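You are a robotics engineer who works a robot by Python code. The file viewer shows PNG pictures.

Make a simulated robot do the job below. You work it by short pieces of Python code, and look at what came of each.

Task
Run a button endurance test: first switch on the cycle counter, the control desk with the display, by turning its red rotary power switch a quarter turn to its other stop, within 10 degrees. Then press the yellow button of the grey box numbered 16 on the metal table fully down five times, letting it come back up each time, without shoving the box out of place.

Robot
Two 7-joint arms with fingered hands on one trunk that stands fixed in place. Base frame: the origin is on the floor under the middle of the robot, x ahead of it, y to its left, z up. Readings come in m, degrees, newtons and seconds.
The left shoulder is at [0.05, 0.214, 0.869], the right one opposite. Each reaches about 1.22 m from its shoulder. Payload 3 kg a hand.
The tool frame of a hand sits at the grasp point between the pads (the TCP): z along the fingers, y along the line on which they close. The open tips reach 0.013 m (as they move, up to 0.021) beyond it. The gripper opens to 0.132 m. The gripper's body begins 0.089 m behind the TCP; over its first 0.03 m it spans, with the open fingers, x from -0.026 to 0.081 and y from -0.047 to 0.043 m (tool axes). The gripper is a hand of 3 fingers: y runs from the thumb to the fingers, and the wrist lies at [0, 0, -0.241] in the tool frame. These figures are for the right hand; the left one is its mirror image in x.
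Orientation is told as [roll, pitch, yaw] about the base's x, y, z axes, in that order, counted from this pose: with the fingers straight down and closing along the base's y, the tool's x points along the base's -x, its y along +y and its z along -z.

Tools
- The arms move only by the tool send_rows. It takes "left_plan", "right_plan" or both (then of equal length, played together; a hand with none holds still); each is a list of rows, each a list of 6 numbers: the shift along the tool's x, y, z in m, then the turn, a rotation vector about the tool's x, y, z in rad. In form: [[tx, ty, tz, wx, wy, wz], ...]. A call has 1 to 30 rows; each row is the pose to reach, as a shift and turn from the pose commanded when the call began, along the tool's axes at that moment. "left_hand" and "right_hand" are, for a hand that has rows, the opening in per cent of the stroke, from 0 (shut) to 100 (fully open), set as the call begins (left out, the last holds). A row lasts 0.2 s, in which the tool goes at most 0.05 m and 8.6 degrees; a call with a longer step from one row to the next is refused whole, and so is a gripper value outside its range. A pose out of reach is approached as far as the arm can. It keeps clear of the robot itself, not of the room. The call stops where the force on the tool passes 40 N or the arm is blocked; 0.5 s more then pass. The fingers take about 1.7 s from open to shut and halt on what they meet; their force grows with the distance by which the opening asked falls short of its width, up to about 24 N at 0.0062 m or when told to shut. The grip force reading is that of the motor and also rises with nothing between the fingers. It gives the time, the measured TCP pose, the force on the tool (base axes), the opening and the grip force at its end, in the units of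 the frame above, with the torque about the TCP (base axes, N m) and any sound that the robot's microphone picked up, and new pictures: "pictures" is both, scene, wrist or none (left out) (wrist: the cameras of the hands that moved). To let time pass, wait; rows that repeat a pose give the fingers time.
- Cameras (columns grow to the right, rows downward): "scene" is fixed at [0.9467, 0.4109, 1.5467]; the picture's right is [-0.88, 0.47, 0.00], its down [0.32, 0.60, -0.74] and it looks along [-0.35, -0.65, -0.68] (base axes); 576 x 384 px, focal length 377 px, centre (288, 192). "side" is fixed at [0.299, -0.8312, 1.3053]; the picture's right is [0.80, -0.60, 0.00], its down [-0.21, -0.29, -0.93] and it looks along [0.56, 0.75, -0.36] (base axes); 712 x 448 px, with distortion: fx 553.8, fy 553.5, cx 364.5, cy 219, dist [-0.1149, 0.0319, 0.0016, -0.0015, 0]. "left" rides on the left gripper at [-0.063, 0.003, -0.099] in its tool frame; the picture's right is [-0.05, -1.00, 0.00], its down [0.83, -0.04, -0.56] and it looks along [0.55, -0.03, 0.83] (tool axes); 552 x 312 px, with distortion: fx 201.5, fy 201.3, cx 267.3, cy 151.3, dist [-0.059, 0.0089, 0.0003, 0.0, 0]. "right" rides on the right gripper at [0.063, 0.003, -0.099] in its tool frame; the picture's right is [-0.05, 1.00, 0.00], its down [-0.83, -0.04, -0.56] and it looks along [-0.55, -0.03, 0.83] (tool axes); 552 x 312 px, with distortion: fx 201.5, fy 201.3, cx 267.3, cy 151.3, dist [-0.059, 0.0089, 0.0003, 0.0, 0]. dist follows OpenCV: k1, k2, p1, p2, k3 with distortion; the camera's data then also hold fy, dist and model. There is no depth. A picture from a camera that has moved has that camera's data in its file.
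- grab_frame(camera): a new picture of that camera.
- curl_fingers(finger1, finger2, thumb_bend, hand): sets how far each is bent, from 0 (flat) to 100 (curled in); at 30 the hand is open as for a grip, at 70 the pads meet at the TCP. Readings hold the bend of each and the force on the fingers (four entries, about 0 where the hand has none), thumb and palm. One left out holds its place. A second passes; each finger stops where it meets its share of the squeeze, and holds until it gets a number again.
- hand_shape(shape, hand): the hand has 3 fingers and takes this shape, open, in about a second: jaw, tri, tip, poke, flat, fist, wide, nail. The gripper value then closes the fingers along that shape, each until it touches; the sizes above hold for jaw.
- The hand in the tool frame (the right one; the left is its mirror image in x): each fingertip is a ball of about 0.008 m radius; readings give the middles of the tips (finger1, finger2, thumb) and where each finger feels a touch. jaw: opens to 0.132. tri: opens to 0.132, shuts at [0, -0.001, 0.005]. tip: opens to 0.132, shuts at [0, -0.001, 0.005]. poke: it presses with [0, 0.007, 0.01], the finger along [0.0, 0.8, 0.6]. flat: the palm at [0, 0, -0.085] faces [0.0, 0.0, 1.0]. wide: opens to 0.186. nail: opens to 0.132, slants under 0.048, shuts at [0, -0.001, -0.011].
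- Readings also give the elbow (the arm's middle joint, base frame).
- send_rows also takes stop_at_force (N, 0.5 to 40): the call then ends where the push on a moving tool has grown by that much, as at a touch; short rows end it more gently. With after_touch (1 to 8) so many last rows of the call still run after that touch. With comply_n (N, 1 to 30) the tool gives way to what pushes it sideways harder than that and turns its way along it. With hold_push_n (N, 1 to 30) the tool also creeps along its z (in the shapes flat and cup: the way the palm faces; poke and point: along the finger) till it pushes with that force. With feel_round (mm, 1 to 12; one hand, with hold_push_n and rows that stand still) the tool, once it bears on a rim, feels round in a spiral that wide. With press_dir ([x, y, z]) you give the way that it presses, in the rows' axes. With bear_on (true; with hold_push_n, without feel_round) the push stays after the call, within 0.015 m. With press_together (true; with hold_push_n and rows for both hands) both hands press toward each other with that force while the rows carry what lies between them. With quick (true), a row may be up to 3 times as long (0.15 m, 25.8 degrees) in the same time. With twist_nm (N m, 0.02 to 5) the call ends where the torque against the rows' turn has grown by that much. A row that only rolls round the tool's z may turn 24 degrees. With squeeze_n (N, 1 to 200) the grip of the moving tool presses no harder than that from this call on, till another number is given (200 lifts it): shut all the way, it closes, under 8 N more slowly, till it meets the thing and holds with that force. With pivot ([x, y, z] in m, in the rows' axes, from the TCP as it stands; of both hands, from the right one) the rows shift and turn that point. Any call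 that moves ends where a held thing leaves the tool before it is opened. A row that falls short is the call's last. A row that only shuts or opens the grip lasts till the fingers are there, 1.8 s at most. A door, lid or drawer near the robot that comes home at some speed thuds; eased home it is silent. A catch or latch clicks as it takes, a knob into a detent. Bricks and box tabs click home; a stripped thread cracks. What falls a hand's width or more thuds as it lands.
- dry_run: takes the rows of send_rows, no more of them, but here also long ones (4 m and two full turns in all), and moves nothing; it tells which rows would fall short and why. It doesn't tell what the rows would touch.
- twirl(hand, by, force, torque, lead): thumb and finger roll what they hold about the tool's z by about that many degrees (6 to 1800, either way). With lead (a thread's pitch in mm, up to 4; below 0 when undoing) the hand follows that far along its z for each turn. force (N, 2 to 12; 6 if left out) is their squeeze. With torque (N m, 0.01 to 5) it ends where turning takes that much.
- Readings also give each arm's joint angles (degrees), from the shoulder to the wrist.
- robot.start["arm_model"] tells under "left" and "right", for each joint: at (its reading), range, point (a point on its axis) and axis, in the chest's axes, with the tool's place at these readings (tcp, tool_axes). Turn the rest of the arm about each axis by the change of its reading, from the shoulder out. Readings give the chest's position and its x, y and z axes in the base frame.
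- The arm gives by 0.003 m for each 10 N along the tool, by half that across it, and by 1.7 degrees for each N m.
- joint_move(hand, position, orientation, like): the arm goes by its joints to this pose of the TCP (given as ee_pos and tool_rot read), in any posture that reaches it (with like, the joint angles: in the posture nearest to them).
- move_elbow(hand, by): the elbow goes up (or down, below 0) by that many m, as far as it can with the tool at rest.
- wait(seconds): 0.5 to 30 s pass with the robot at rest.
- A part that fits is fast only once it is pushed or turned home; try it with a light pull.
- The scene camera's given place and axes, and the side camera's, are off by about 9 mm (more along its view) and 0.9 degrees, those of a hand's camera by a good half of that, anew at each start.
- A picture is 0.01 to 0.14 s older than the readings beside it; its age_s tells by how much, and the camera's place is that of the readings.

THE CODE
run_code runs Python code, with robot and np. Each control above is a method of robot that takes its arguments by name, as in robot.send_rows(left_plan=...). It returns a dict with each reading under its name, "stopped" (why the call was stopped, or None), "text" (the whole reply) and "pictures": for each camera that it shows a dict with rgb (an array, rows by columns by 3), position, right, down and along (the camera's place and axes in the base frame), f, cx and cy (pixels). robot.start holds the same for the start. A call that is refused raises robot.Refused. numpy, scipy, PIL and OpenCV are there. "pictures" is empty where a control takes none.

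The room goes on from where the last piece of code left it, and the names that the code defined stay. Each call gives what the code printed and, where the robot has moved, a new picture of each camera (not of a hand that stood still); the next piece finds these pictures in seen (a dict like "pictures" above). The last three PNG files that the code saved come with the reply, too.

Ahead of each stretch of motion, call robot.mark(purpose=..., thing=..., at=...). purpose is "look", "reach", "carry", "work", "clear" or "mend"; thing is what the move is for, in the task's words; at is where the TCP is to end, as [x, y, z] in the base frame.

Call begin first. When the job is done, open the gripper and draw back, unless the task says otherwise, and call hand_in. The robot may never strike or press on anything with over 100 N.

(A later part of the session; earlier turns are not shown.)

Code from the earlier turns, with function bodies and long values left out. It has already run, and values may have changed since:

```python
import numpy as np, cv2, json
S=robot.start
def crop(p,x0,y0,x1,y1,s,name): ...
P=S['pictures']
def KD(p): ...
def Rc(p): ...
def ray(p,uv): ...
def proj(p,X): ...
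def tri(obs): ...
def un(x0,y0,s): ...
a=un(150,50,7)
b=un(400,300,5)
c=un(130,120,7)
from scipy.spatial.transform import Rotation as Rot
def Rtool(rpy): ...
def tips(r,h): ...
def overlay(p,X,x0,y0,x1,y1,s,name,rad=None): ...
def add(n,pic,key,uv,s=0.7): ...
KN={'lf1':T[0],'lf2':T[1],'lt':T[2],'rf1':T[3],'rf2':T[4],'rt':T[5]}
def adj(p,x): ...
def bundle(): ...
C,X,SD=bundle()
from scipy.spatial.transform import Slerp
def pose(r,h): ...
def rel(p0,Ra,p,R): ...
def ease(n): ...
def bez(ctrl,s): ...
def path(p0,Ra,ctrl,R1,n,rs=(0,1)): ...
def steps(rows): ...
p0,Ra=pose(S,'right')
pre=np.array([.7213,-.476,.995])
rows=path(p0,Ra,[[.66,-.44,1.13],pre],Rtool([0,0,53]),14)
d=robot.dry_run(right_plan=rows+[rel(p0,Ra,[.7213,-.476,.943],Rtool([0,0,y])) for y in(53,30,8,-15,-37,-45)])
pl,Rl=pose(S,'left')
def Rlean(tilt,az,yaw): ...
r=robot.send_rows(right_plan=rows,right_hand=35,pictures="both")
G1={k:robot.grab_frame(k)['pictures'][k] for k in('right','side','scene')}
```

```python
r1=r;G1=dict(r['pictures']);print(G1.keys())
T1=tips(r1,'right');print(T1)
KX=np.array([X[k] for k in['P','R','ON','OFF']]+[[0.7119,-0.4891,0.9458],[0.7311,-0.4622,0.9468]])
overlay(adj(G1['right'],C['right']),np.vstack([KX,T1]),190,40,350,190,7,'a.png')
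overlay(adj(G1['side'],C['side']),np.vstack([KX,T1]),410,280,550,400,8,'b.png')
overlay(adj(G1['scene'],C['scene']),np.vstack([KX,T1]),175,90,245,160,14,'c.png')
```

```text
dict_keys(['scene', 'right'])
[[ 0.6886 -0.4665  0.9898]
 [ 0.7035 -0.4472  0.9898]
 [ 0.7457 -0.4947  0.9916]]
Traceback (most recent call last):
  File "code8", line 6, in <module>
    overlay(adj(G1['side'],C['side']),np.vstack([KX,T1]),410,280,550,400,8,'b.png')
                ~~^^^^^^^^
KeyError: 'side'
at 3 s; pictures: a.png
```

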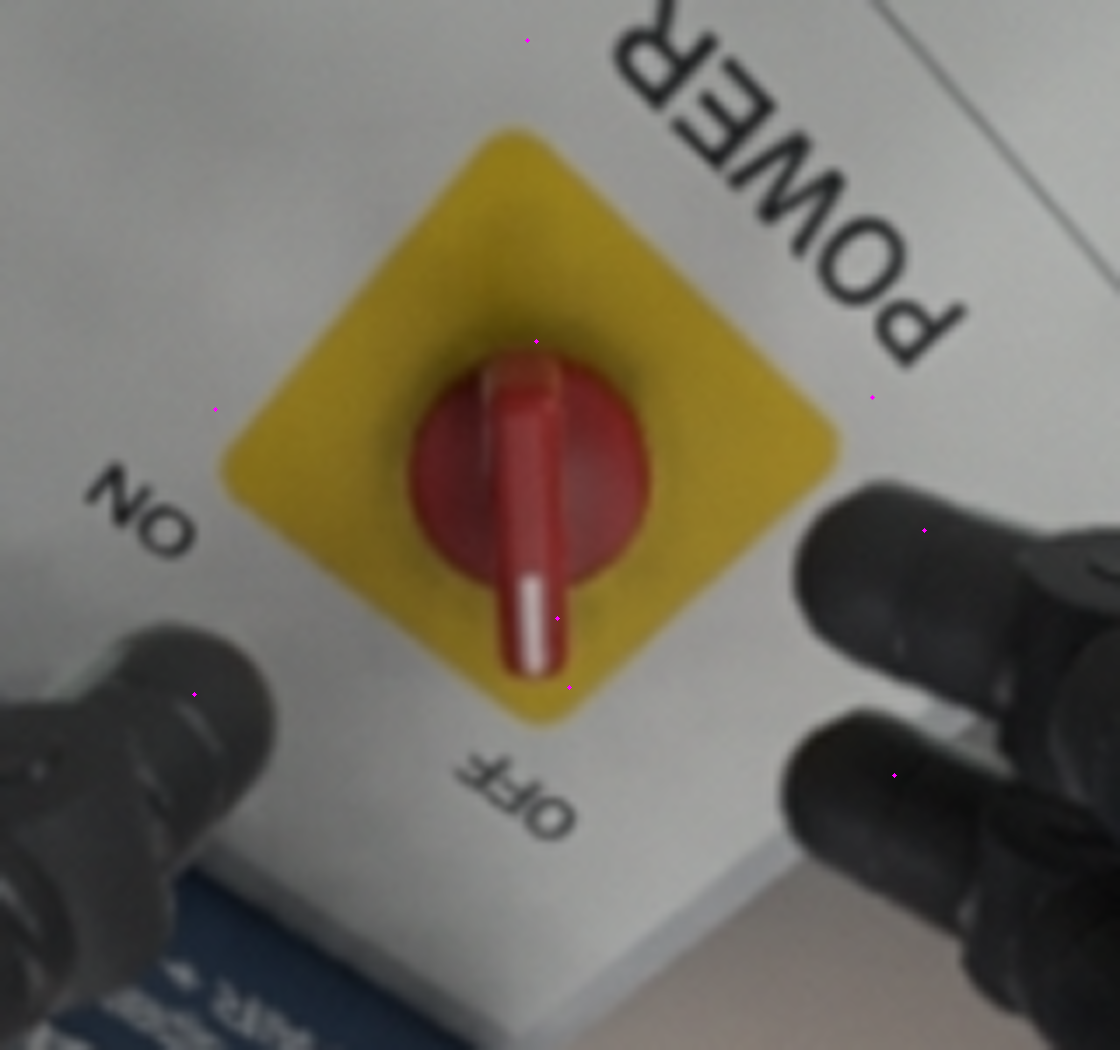

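```python
G1['side']=seen['side']
d1=un(190,40,7)
for n,uv in {'R':(512,112),'P':(852,447),'OFF':(543,734),'ON':(210,470),'tail':(525,398),'ptr':(533,676)}.items(): add(n,G1['right'],'right',d1(*uv),1.0)
for n,u in {'tail':(a(430,560),b(372,250),c(600,572)),'ptr':(a(408,602),b(345,172),c(697,598))}.items():
    for cam,uv in zip(['scene','side','right'],u): add(n,P[cam],cam,uv,1.0)
KN.update({'f1b':T1[0],'f2b':T1[1],'tb':T1[2]})
for n,uv in {'f1b':(880,565),'f2b':(862,787),'tb':(190,705)}.items(): add(n,G1['right'],'right',d1(*uv),1.5)
add('green',G1['right'],'right',(410,3),2)
add('panelbase',G1['right'],'right',(263,192),1.5)
C,X,SD=bundle()
for k in C: print(k,C[k][:3],np.degrees(C[k][3:]))
for k in X: print(k,X[k],SD[k])
cen=np.mean([X[k] for k in['P','R','ON','OFF']],0);print(cen,(X['tail']+X['ptr'])/2)
KX=np.array([X[k] for k in['P','R','ON','OFF','tail','ptr']])
overlay(adj(G1['side'],C['side']),np.vstack([KX,T1]),410,280,550,400,8,'b.png')
overlay(adj(G1['scene'],C['scene']),np.vstack([KX,T1]),175,90,245,160,14,'c.png')
crop(G1['right'],280,230,370,312,10,'a.png')
```

```text
res blue right [0.137  1.2455]
res green scene [0.2098 0.9757]
res lf2 side [0.2406 1.6575]
res lt side [-1.0121 -1.9876]
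res green right [ 1.5365 -2.5478]
right [-0.0002  0.0015 -0.0083] [-0.4531  0.4603 -0.4373]
scene [-0.0022  0.0004  0.0034] [-0.3438  0.1856 -0.1035]
side [0.0024 0.0027 0.0053] [ 0.2318  0.2282 -0.0961]
P [ 0.6899 -0.4462  0.9199] [0.0009 0.0011 0.0018]
R [ 0.6981 -0.507   0.9196] [0.0009 0.001  0.0019]
OFF [ 0.7491 -0.4373  0.9209] [0.0011 0.0011 0.0019]
ON [ 0.7583 -0.4988  0.92  ] [0.0011 0.001  0.0021]
blue [ 0.6007 -0.5539  0.9303] [0.0012 0.0013 0.0019]
green [ 0.5885 -0.4701  0.9274] [0.001  0.0011 0.0015]
s16a [0.9051 0.0136 0.8499] [0.0016 0.0017 0.0022]
s16b [0.9967 0.0285 0.8494] [0.0018 0.0017 0.0025]
s16c [0.9868 0.0899 0.8499] [0.0018 0.0018 0.0025]
s16d [0.8951 0.0753 0.8497] [0.0017 0.0017 0.0022]
b16 [0.9455 0.0521 0.861 ] [0.0027 0.003  0.0037]
s15a [0.8762 0.2118 0.8479] [0.0047 0.0063 0.0045]
s15b [0.971  0.2238 0.8472] [0.0056 0.0067 0.0048]
s15c [0.9642 0.2879 0.8463] [0.0062 0.0079 0.0052]
s15d [0.8697 0.2751 0.8472] [0.0052 0.0076 0.005 ]
plate [1.1004 0.4648 0.7913] [0.0095 0.0123 0.0074]
tabcorner [ 0.674  -0.1036  0.7779] [0.0027 0.0035 0.0032]
panelbase [ 0.8001 -0.3848  0.9184] [0.0024 0.0021 0.0028]
paneltop [ 0.8053 -0.3817  1.108 ] [0.0033 0.0035 0.0022]
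tail [ 0.7132 -0.486   0.9477] [0.001  0.0011 0.0021]
ptr [ 0.7348 -0.4579  0.9471] [0.0011 0.0012 0.0021]
[ 0.7238 -0.4723  0.9201] [ 0.724  -0.472   0.9474]
at 3 s; pictures: b.png, c.png, a.png
```

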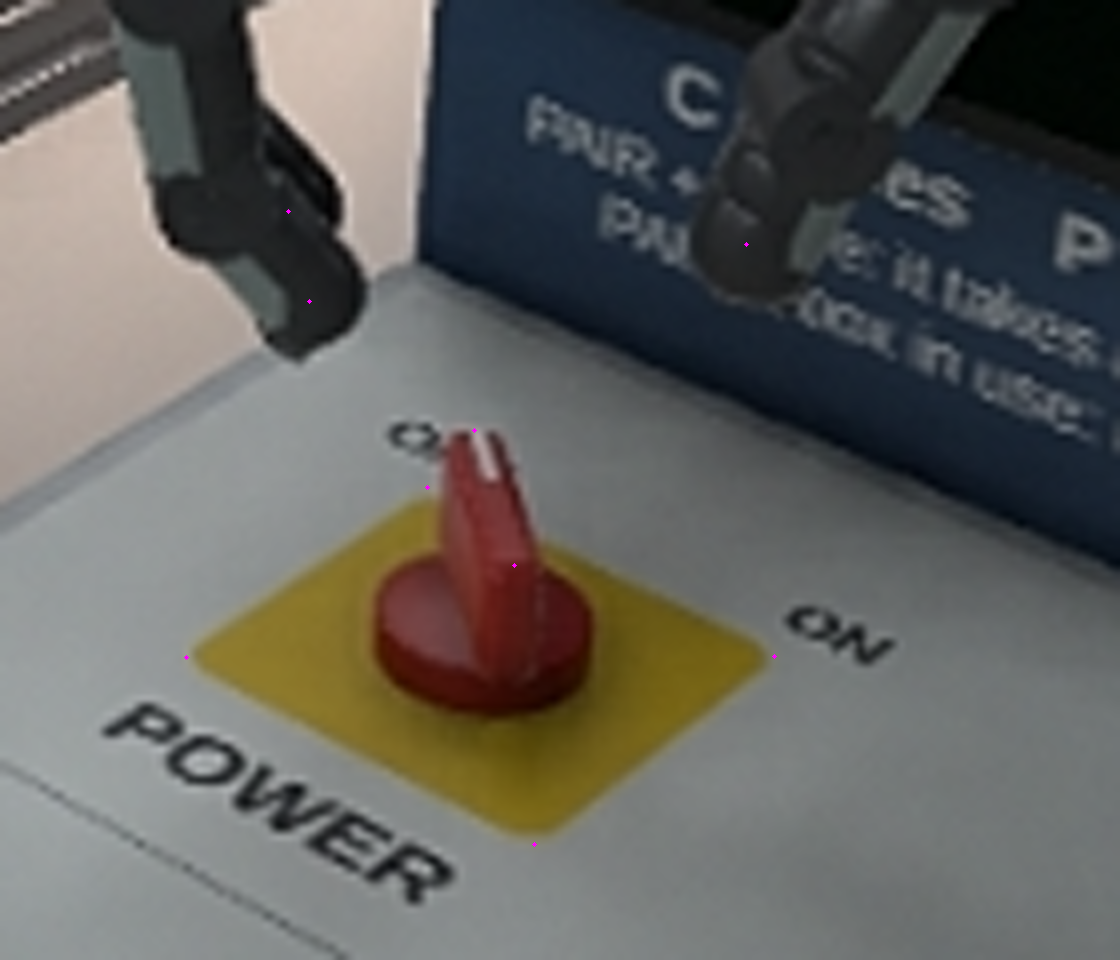

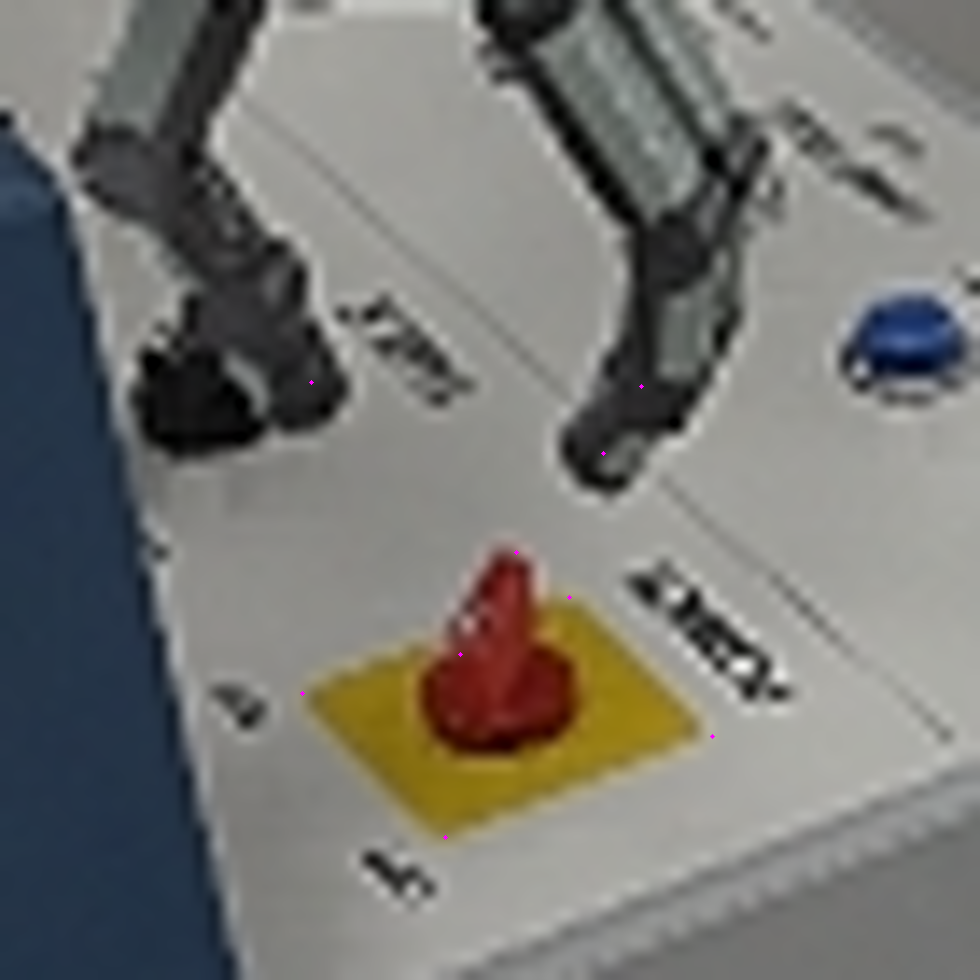

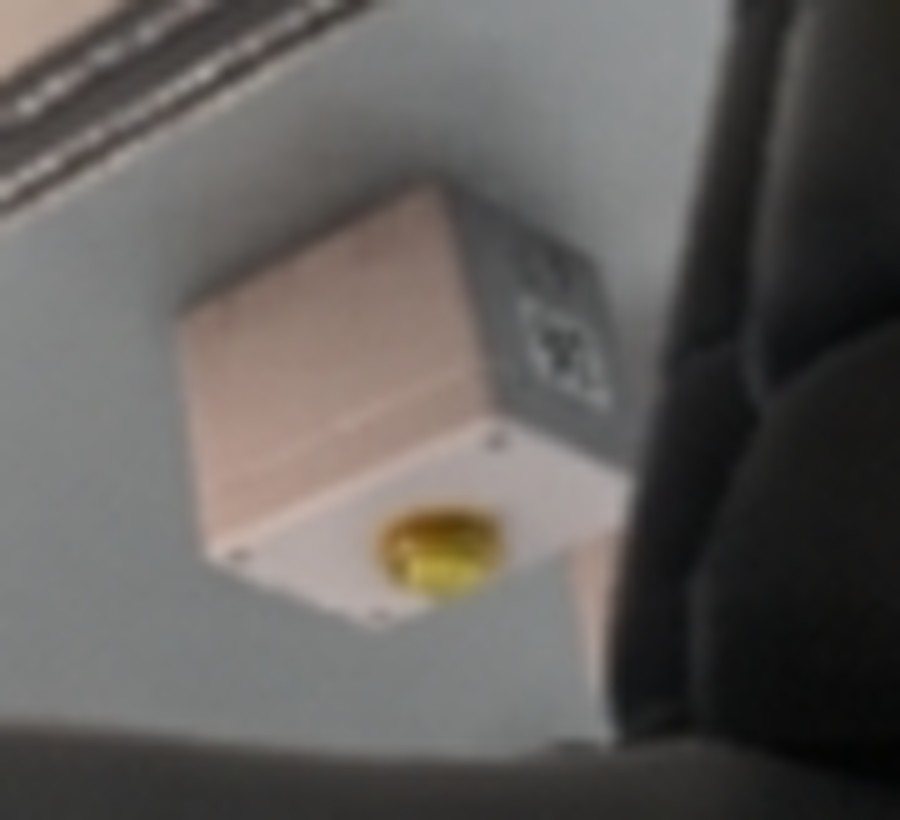

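```python
p,R=pose(r1,'right')
g=np.array([.7239,-.4721,.944])
robot.mark(purpose="reach",thing="red rotary power switch",at=g.tolist())
rows=path(p,R,[[.7239,-.4721,.975],g],Rtool([0,0,52.7]),5)
r=robot.send_rows(right_plan=rows)
print({k:r[k] for k in r if k.startswith('right') or k=='stopped'})
if r['stopped'] is None and np.linalg.norm(r['right_contact_force'])<3:
    r=robot.send_rows(right_plan=[[0]*6],right_hand=0,squeeze_n=18,pictures='both')
    print(r['text'])
    crop(r['pictures']['right'],190,80,350,230,6,'a.png')
    crop(robot.grab_frame(camera='side')['pictures']['side'],410,280,550,400,8,'b.png')
```

```text
{'stopped': None, 'right_ee_pos': [0.7239, -0.4727, 0.9469], 'right_tool_rot': [0.0, 0.1, 52.6], 'right_contact_force': [-0.3, 0.4, -0.3], 'right_moment': [-0.01, -0.02, 0.01], 'right_gripper_width': 0.0478, 'right_finger_force': 0.1, 'right_shape': 'jaw', 'right_bend': [56.0, 56.0, 56.0], 'right_finger forces': [0.0, 0.0, 0.1, 0.0, 0.0, 0.0], 'right_fingertips': [[0.0123, 0.0311, 0.0052], [-0.012, 0.0308, 0.0051], [0.0006, -0.0315, 0.0032]], 'right_joint angles': [10.6, 19.0, 6.8, 7.1, -7.4, 31.3, -165.2], 'right_elbow': [0.4957, -0.3779, 1.2757], "right joints allow a turn about the tool's z of": [350.0, -10.0]}
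clock: 7.5
left_ee_pos: [0.5277, 0.0791, 1.1358]
left_tool_rot: [0.0, 0.0, -14.1]
left_contact_force: [-0.3, -0.7, -0.6]
left_mean force: [0.1, 0.17, 0.16]
left_moment: [0.02, 0.0, 0.01]
left_gripper_width: 0.1321
left_finger_force: 0.0
left_shape: jaw
left_bend: [30.0, 30.0, 30.0]
left_finger forces: [0.0, 0.1, 0.0, 0.1, 0.0, 0.0]
left_fingertips: [[-0.0123, 0.0743, 0.0052], [0.0118, 0.074, 0.0062], [0.0003, -0.0745, 0.0041]]
left_joint angles: [-7.0, 4.9, -5.7, 17.4, 11.1, 31.8, 86.9]
left_elbow: [0.283, 0.1225, 1.4614]
right_ee_pos: [0.7242, -0.4728, 0.9465]
right_tool_rot: [0.0, 0.0, 52.6]
right_contact_force: [0.9, 0.4, 0.3]
right_mean force: [0.14, 0.03, -0.01]
right_moment: [0.0, 0.05, 0.0]
right_gripper_width: 0.0067
right_finger_force: 17.3
right_shape: jaw
right_bend: [69.0, 69.0, 68.0]
right_finger forces: [7.3, 7.4, 0.0, 0.1, 15.6, 0.0]
right_fingertips: [[0.0125, 0.0105, 0.0049], [-0.012, 0.0103, 0.0048], [-0.0003, -0.0109, 0.0023]]
right_touch: [[0.0114, 0.0048, 0.0056], [-0.0117, 0.0052, 0.0043], [-0.0003, -0.0042, 0.0032]]
right_joint angles: [10.6, 19.0, 6.8, 7.1, -7.4, 31.3, -165.2]
right_elbow: [0.4957, -0.3779, 1.2757]
right joints allow a turn about the tool's z of: [350.0, -10.0]
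chest position: [0.0002, 0.0004, 0.9536]
chest axes: [[1.0, 0.0, 0.0], [0.0, 1.0, 0.0], [0.0, 0.0, 1.0]]
at 8 s; pictures: scene, right, side, a.png, b.png
```

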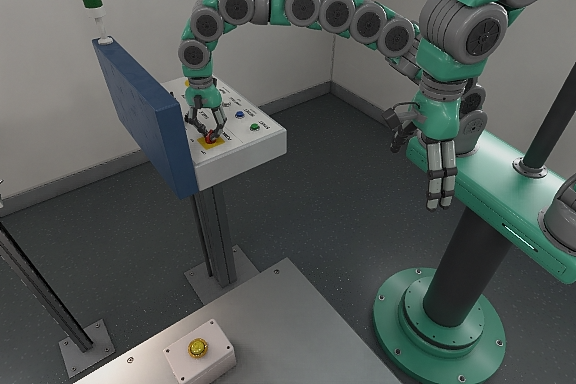

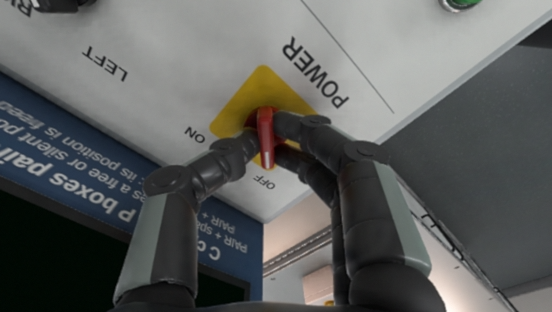

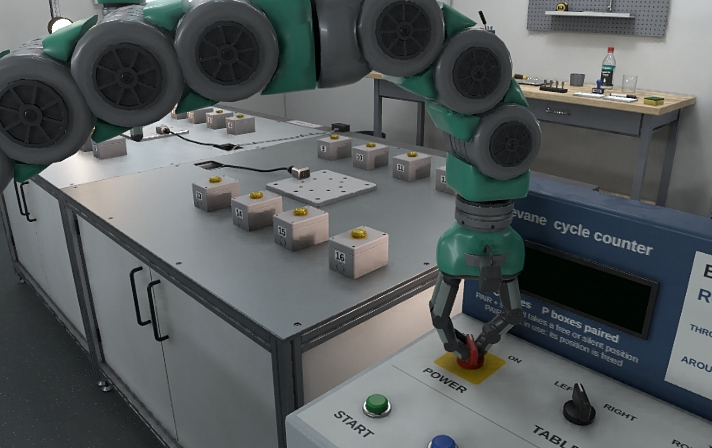

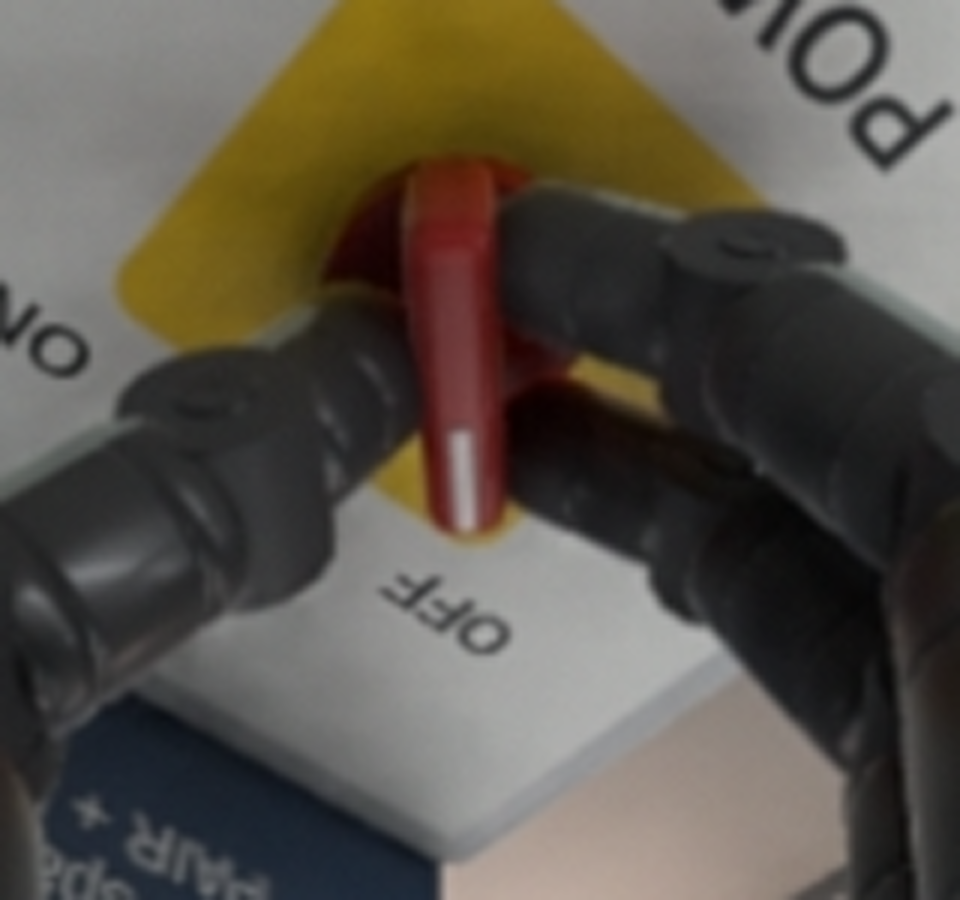

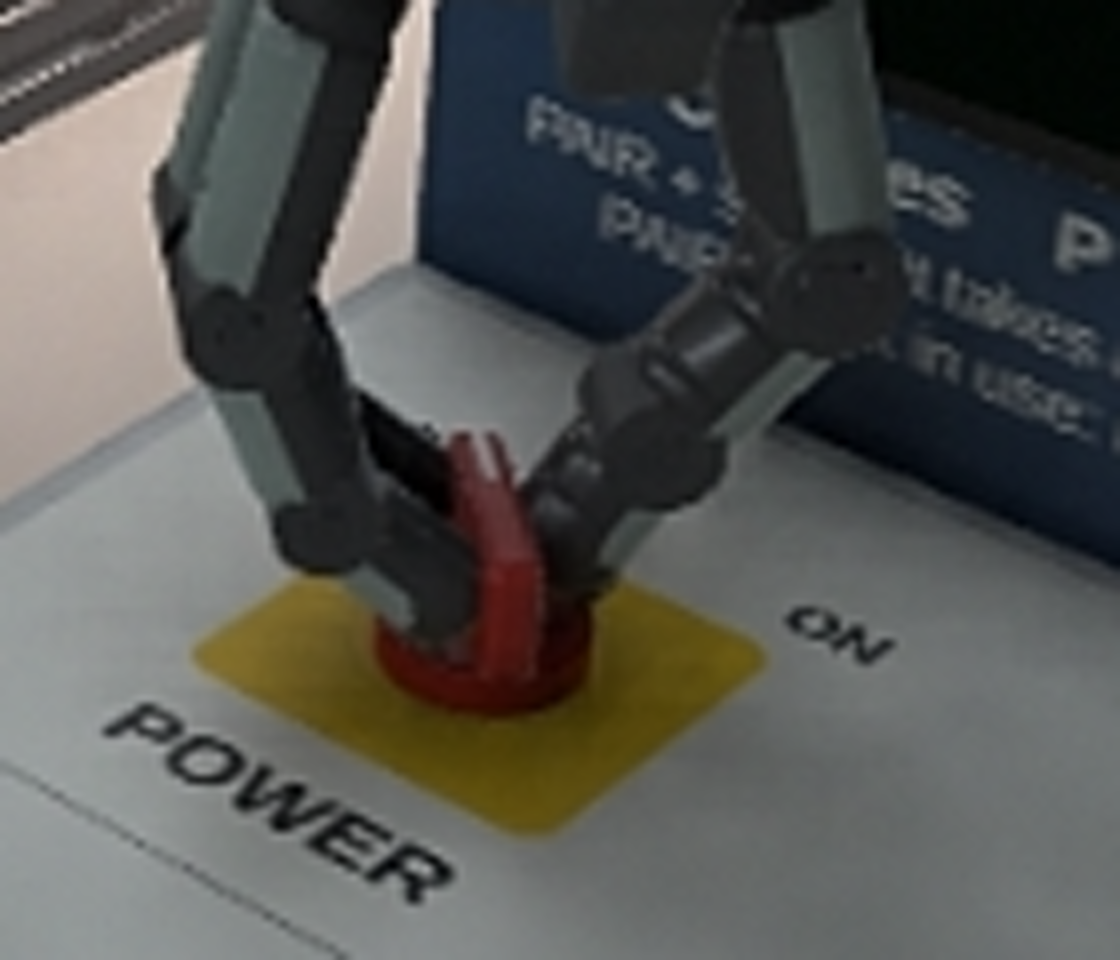

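```python
def show(r,h): print({k:r[k] for k in r if k.startswith(h) or k in('stopped','clock') or not(k.startswith(('left','right','chest')) or k in('text','pictures'))})
robot.mark(purpose="work",thing="red rotary power switch",at=g.tolist())
rows=[[0,0,0,0,0,float(np.radians(92*s))] for s in ease(14)]
r=robot.send_rows(right_plan=rows,twist_nm=0.6,pictures='both')
show(r,'right')
crop(r['pictures']['right'],190,60,350,230,6,'a.png')
crop(robot.grab_frame(camera='side')['pictures']['side'],410,200,712,420,4,'b.png')
```

```text
{'stopped': None, 'clock': 10.8, 'right_ee_pos': [0.724, -0.4728, 0.9464], 'right_tool_rot': [0.2, -0.3, -39.5], 'right_contact_force': [-3.9, -0.8, 0.2], 'right_moment': [-0.04, 0.01, 0.08], 'right_gripper_width': 0.0063, 'right_finger_force': 18.0, 'right_shape': 'jaw', 'right_bend': [69.0, 69.0, 68.0], 'right_finger forces': [6.6, 9.4, 0.0, 0.0, 18.6, 0.0], 'right_fingertips': [[0.0123, 0.0103, 0.0038], [-0.012, 0.0103, 0.0048], [0.0002, -0.0098, 0.0042]], 'right_touch': [[0.0119, 0.0039, 0.0034], [-0.0117, 0.0048, 0.0053], [0.0006, -0.0036, 0.0036]], 'right_joint angles': [1.2, 19.2, 12.8, 5.9, -13.4, 31.9, -75.2], 'right_elbow': [0.4968, -0.3692, 1.2696], "right joints allow a turn about the tool's z of": [250.0, -100.0], 'heard': 'click'}
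at 11 s; pictures: scene, right, side, a.png, b.png
```

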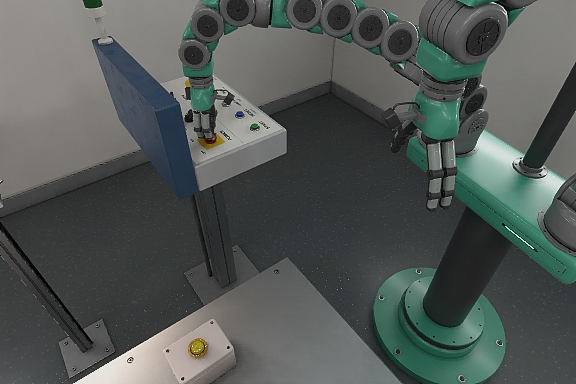

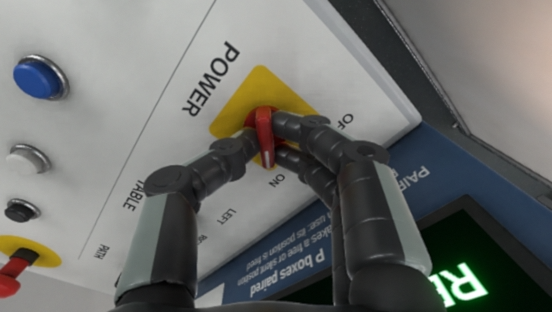

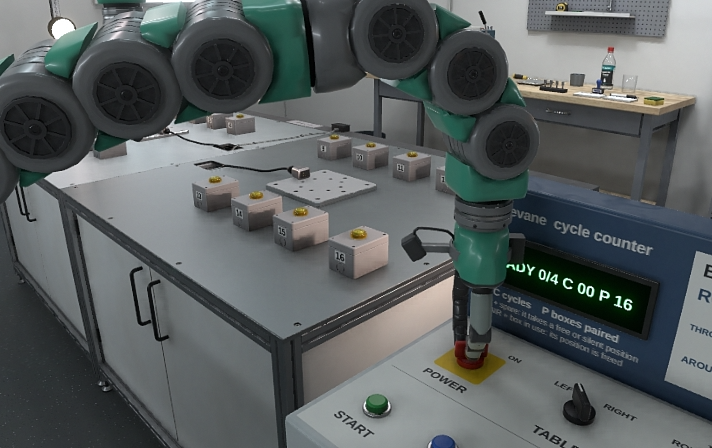

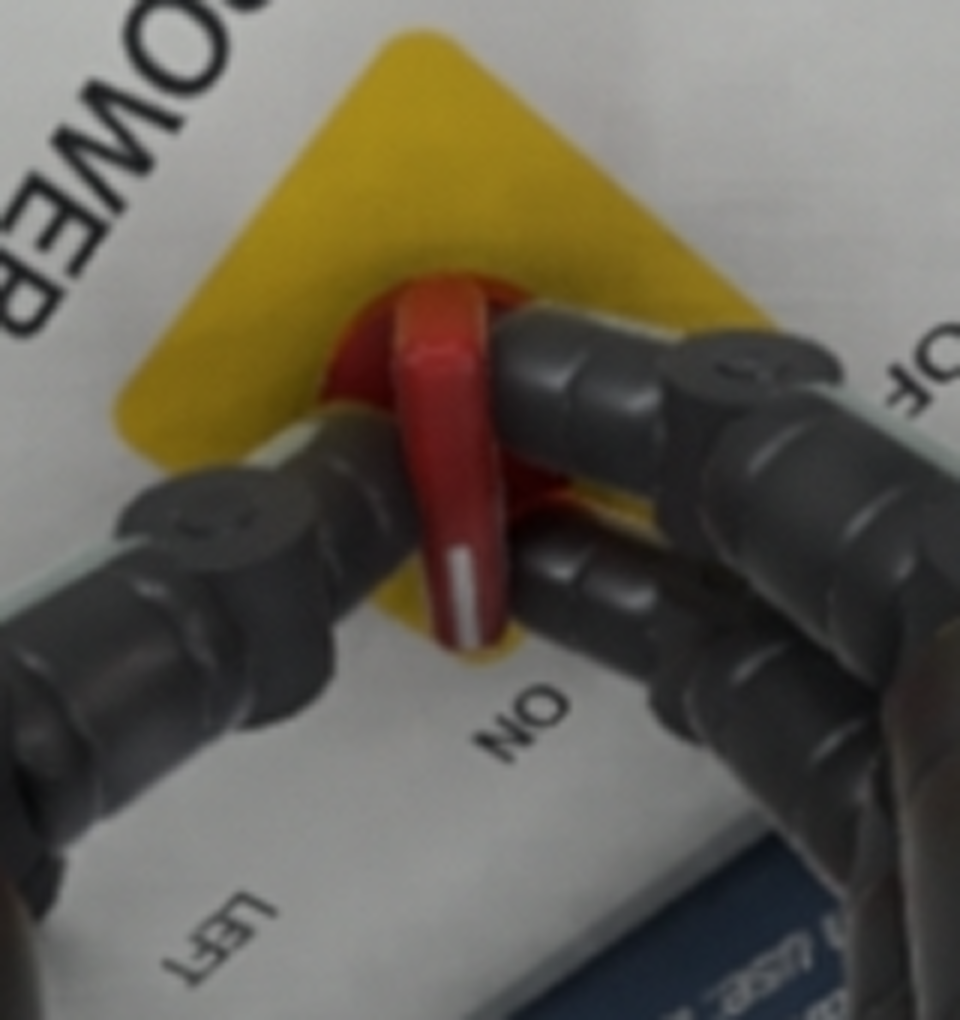

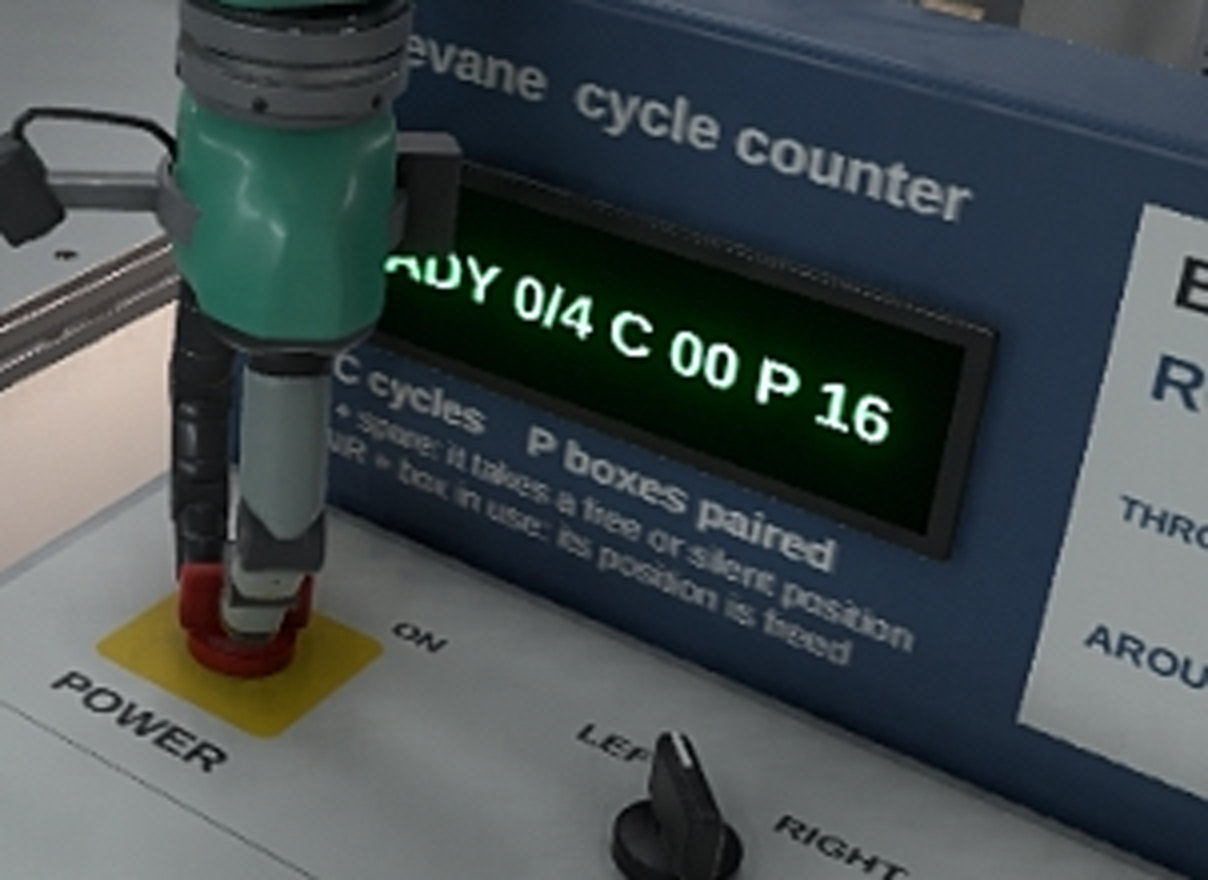

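```python
back=np.array([.53,-.37,1.14])
robot.mark(purpose="clear",thing="red rotary power switch",at=back.tolist())
r=robot.send_rows(right_plan=[[0]*6],right_hand=25)
p,R=pose(r,'right')
rows=path(p,R,[[.724,-.473,1.05],[.66,-.44,1.12],back],Rtool([0,0,-25]),12)
print(steps(rows))
print(robot.dry_run(right_plan=rows)['text'])
r=robot.send_rows(right_plan=rows,right_hand=100,pictures='both')
show(r,'right');r2=r;G2=dict(r['pictures']);G2['side']=robot.grab_frame(camera='side')['pictures']['side']
crop(G2['side'],410,200,712,420,4,'b.png')
crop(G2['scene'],175,100,245,170,12,'c.png')
```

```text
(np.float64(0.03639960151202291), np.float64(1.6764614495314674))
every row is in reach
right fingertips at the last pose, as now bent (base frame): [[0.528, -0.344, 1.135], [0.55, -0.354, 1.135], [0.519, -0.393, 1.136]]
{'stopped': None, 'clock': 14.9, 'right_ee_pos': [0.528, -0.3706, 1.142], 'right_tool_rot': [-0.3, -0.5, -25.0], 'right_contact_force': [-0.6, 0.0, -0.2], 'right_moment': [0.01, -0.03, 0.02], 'right_gripper_width': 0.1303, 'right_finger_force': 0.0, 'right_shape': 'jaw', 'right_bend': [30.0, 30.0, 31.0], 'right_finger forces': [0.1, 0.0, 0.0, 0.1, 0.1, 0.0], 'right_fingertips': [[0.0116, 0.0743, 0.0045], [-0.0119, 0.0736, 0.006], [0.0001, -0.0746, 0.0041]], 'right_joint angles': [4.8, 5.0, 8.3, 16.6, -16.5, 32.4, -76.3], 'right_elbow': [0.282, -0.3172, 1.4599], "right joints allow a turn about the tool's z of": [270.0, -100.0]}
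at 15 s; pictures: scene, right, side, b.png, c.png
```

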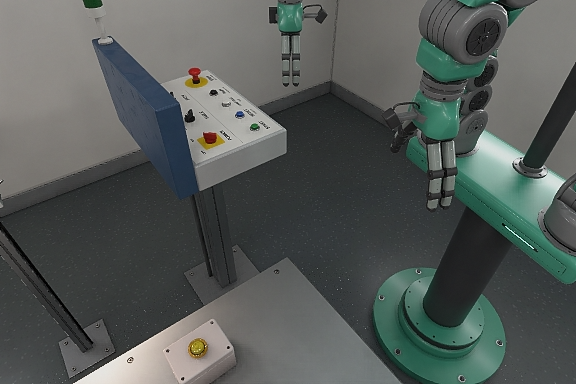

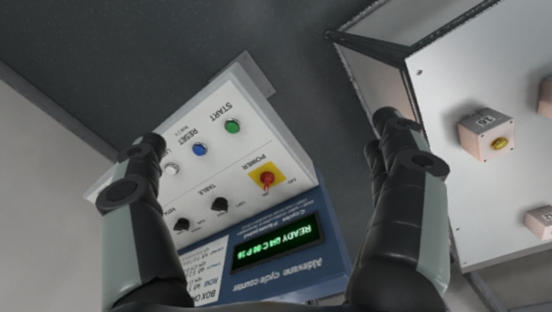

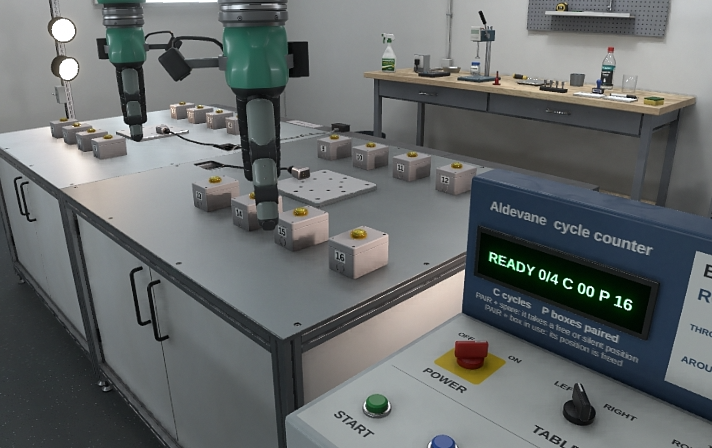

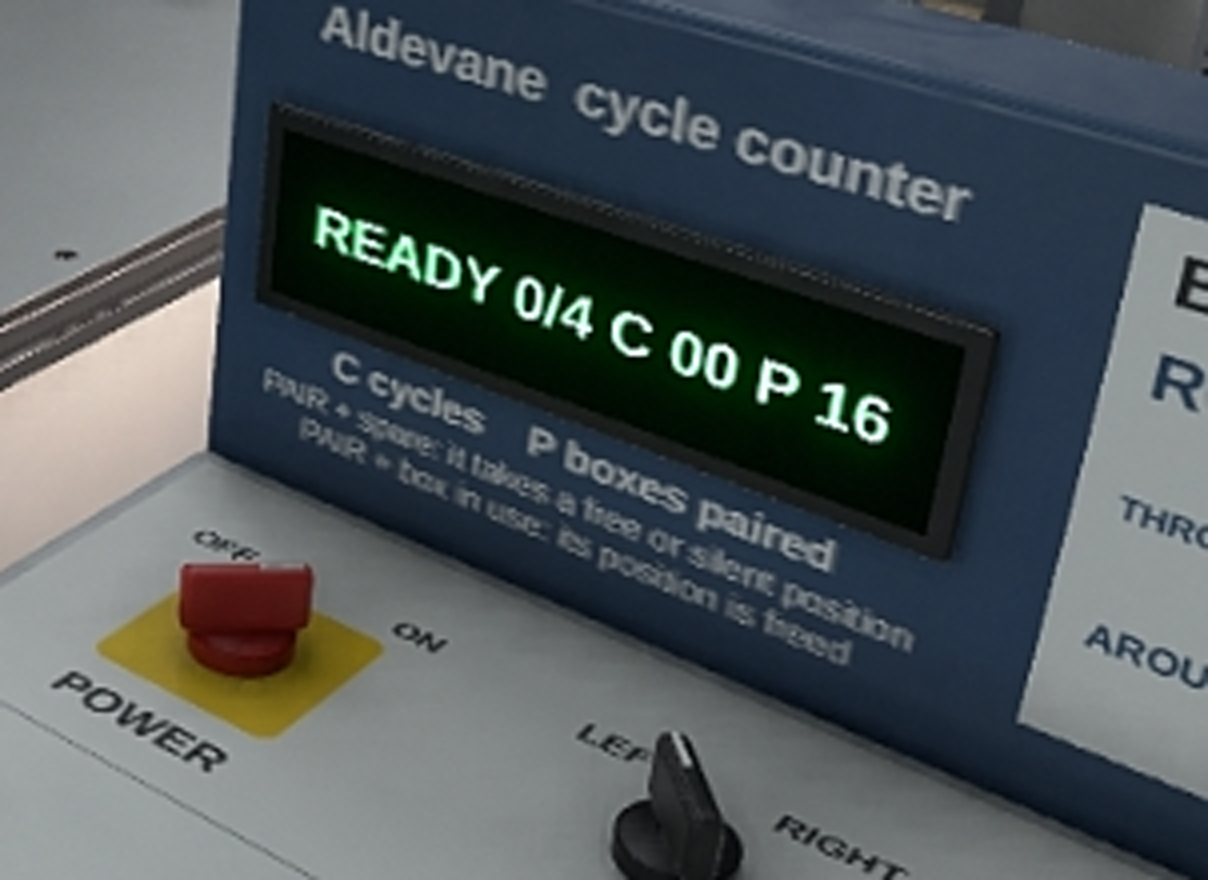

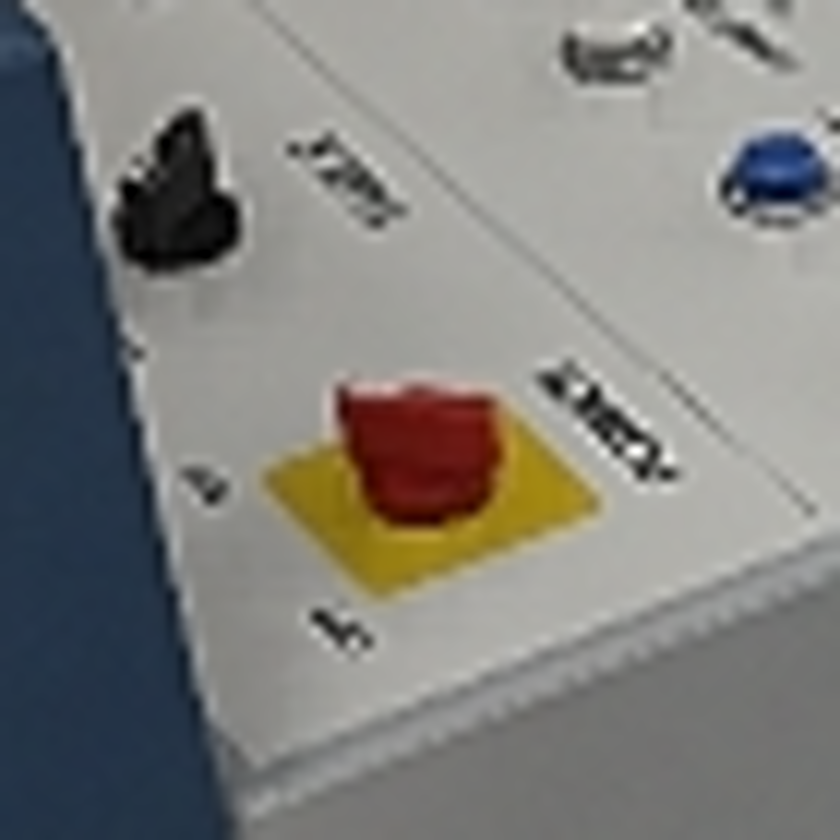

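```python
btn=np.array([.946,.052,.862])
robot.mark(purpose="reach",thing="yellow button of box 16",at=[.946,.052,.90])
r=robot.hand_shape(shape='poke',hand='left')
show(r,'left');r3=r
G3={k:robot.grab_frame(camera=k)['pictures'][k] for k in('left','scene','side')}
crop(G3['scene'],360,60,500,220,6,'a.png')
crop(G2['right'],440,90,540,190,9,'b.png')
```

```text
{'stopped': None, 'clock': 16.5, 'left_ee_pos': [0.5277, 0.0791, 1.1358], 'left_tool_rot': [0.0, 0.0, -14.1], 'left_contact_force': [1.2, -0.3, -0.6], 'left_moment': [0.0, 0.04, -0.02], 'left_gripper_width': 0.0, 'left_finger_force': 0.1, 'left_shape': 'poke', 'left_bend': [73.0, 73.0, 100.0], 'left_finger forces': [0.0, 0.1, 0.1, 0.0, 0.0, 0.0], 'left_fingertips': [[-0.012, 0.0165, -0.0184], [0.0124, 0.0159, -0.0193], [-0.0007, 0.0276, -0.0134]], 'left_joint angles': [-7.0, 4.9, -5.7, 17.4, 11.1, 31.8, 86.9], 'left_elbow': [0.283, 0.1225, 1.4614]}
at 17 s; pictures: scene, left, side, a.png, b.png
```

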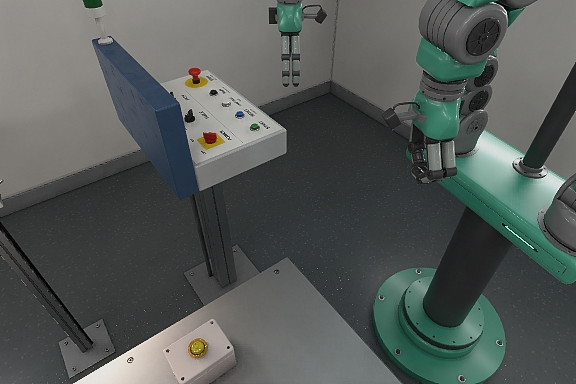

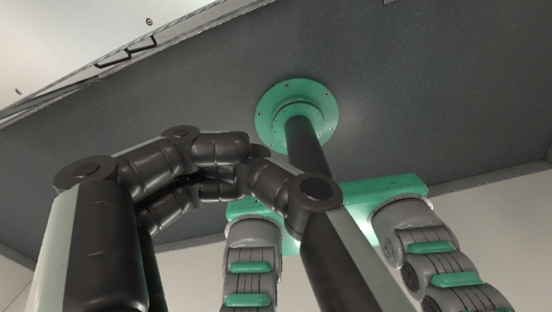

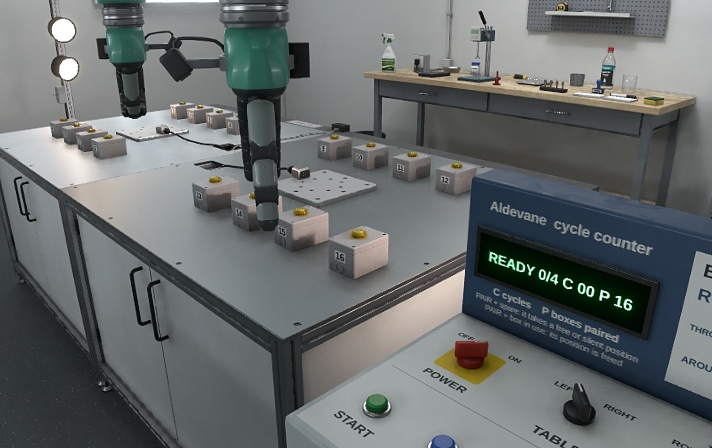

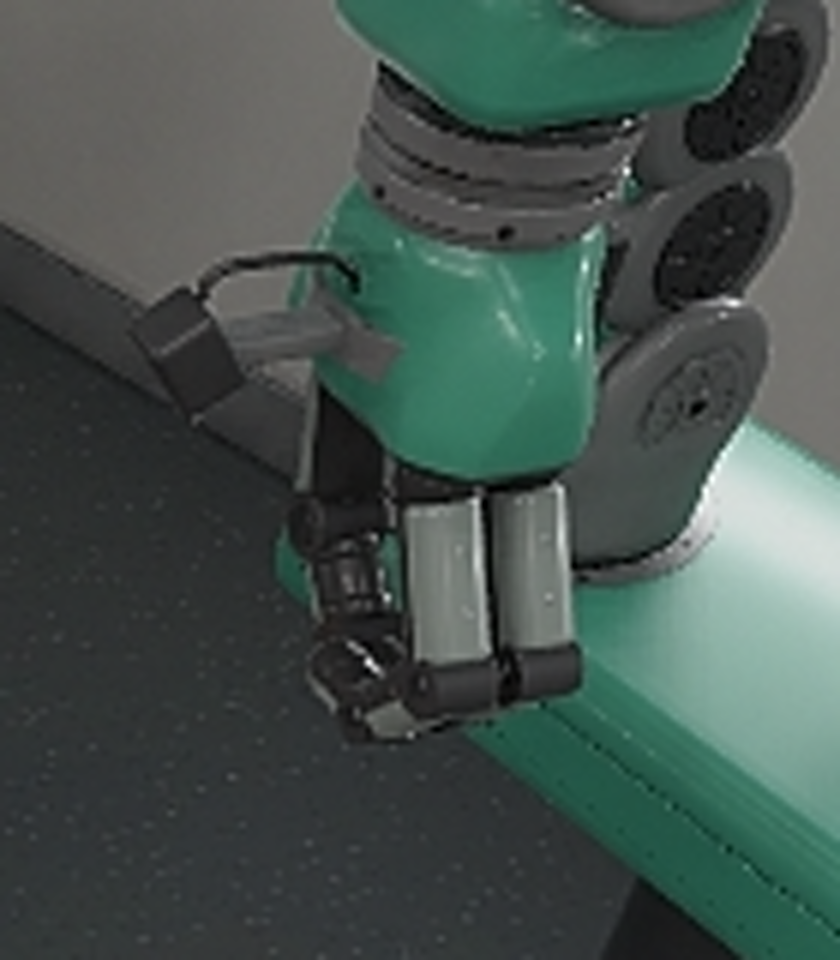

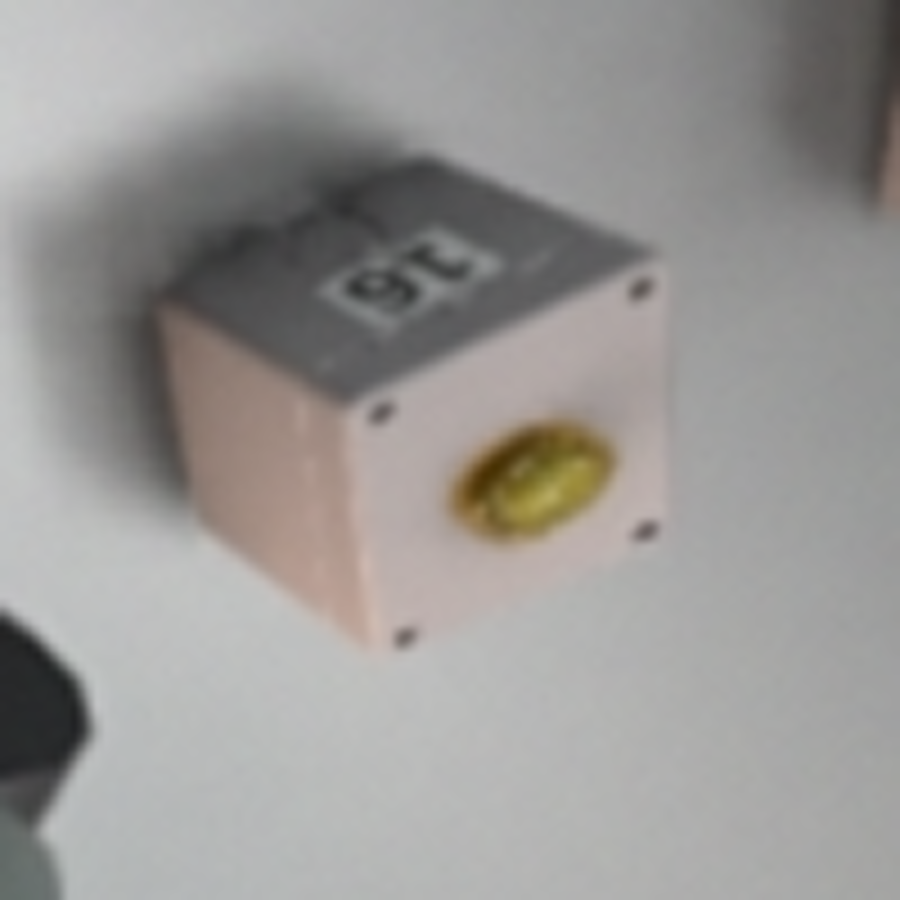

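```python
print(r3['text'])
pl,Rl=pose(r3,'left')
pp=np.vstack([tips(r3,'left'),pl+Rl@[0,.007,.01]])
overlay(seen['left'],pp,30,90,400,312,3,'a.png')
overlay(adj(seen['scene'],C['scene']),pp,395,125,475,195,12,'b.png')
overlay(adj(seen['side'],C['side']),pp,95,50,165,130,12,'c.png')
```

```text
clock: 16.5
left_ee_pos: [0.5277, 0.0791, 1.1358]
left_tool_rot: [0.0, 0.0, -14.1]
left_contact_force: [1.2, -0.3, -0.6]
left_moment: [0.0, 0.04, -0.02]
left_gripper_width: 0.0
left_finger_force: 0.1
left_shape: poke
left_bend: [73.0, 73.0, 100.0]
left_finger forces: [0.0, 0.1, 0.1, 0.0, 0.0, 0.0]
left_fingertips: [[-0.012, 0.0165, -0.0184], [0.0124, 0.0159, -0.0193], [-0.0007, 0.0276, -0.0134]]
left_joint angles: [-7.0, 4.9, -5.7, 17.4, 11.1, 31.8, 86.9]
left_elbow: [0.283, 0.1225, 1.4614]
right_ee_pos: [0.527, -0.3702, 1.1404]
right_tool_rot: [-0.3, -0.1, -25.1]
right_contact_force: [-0.5, 0.3, 0.0]
right_moment: [0.04, 0.0, -0.03]
right_gripper_width: 0.1303
right_finger_force: 0.1
right_shape: jaw
right_bend: [30.0, 30.0, 31.0]
right_finger forces: [0.0, 0.0, 0.0, 0.0, 0.0, 0.0]
right_fingertips: [[0.0116, 0.0743, 0.0045], [-0.0119, 0.0736, 0.006], [0.0001, -0.0746, 0.0041]]
right_joint angles: [4.7, 5.1, 8.3, 16.6, -16.4, 32.5, -76.4]
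right_elbow: [0.2859, -0.3179, 1.4591]
chest position: [0.0002, 0.0004, 0.9536]
chest axes: [[1.0, 0.0, 0.0], [0.0, 1.0, 0.0], [0.0, 0.0, 1.0]]
at 17 s; pictures: a.png, b.png, c.png
```

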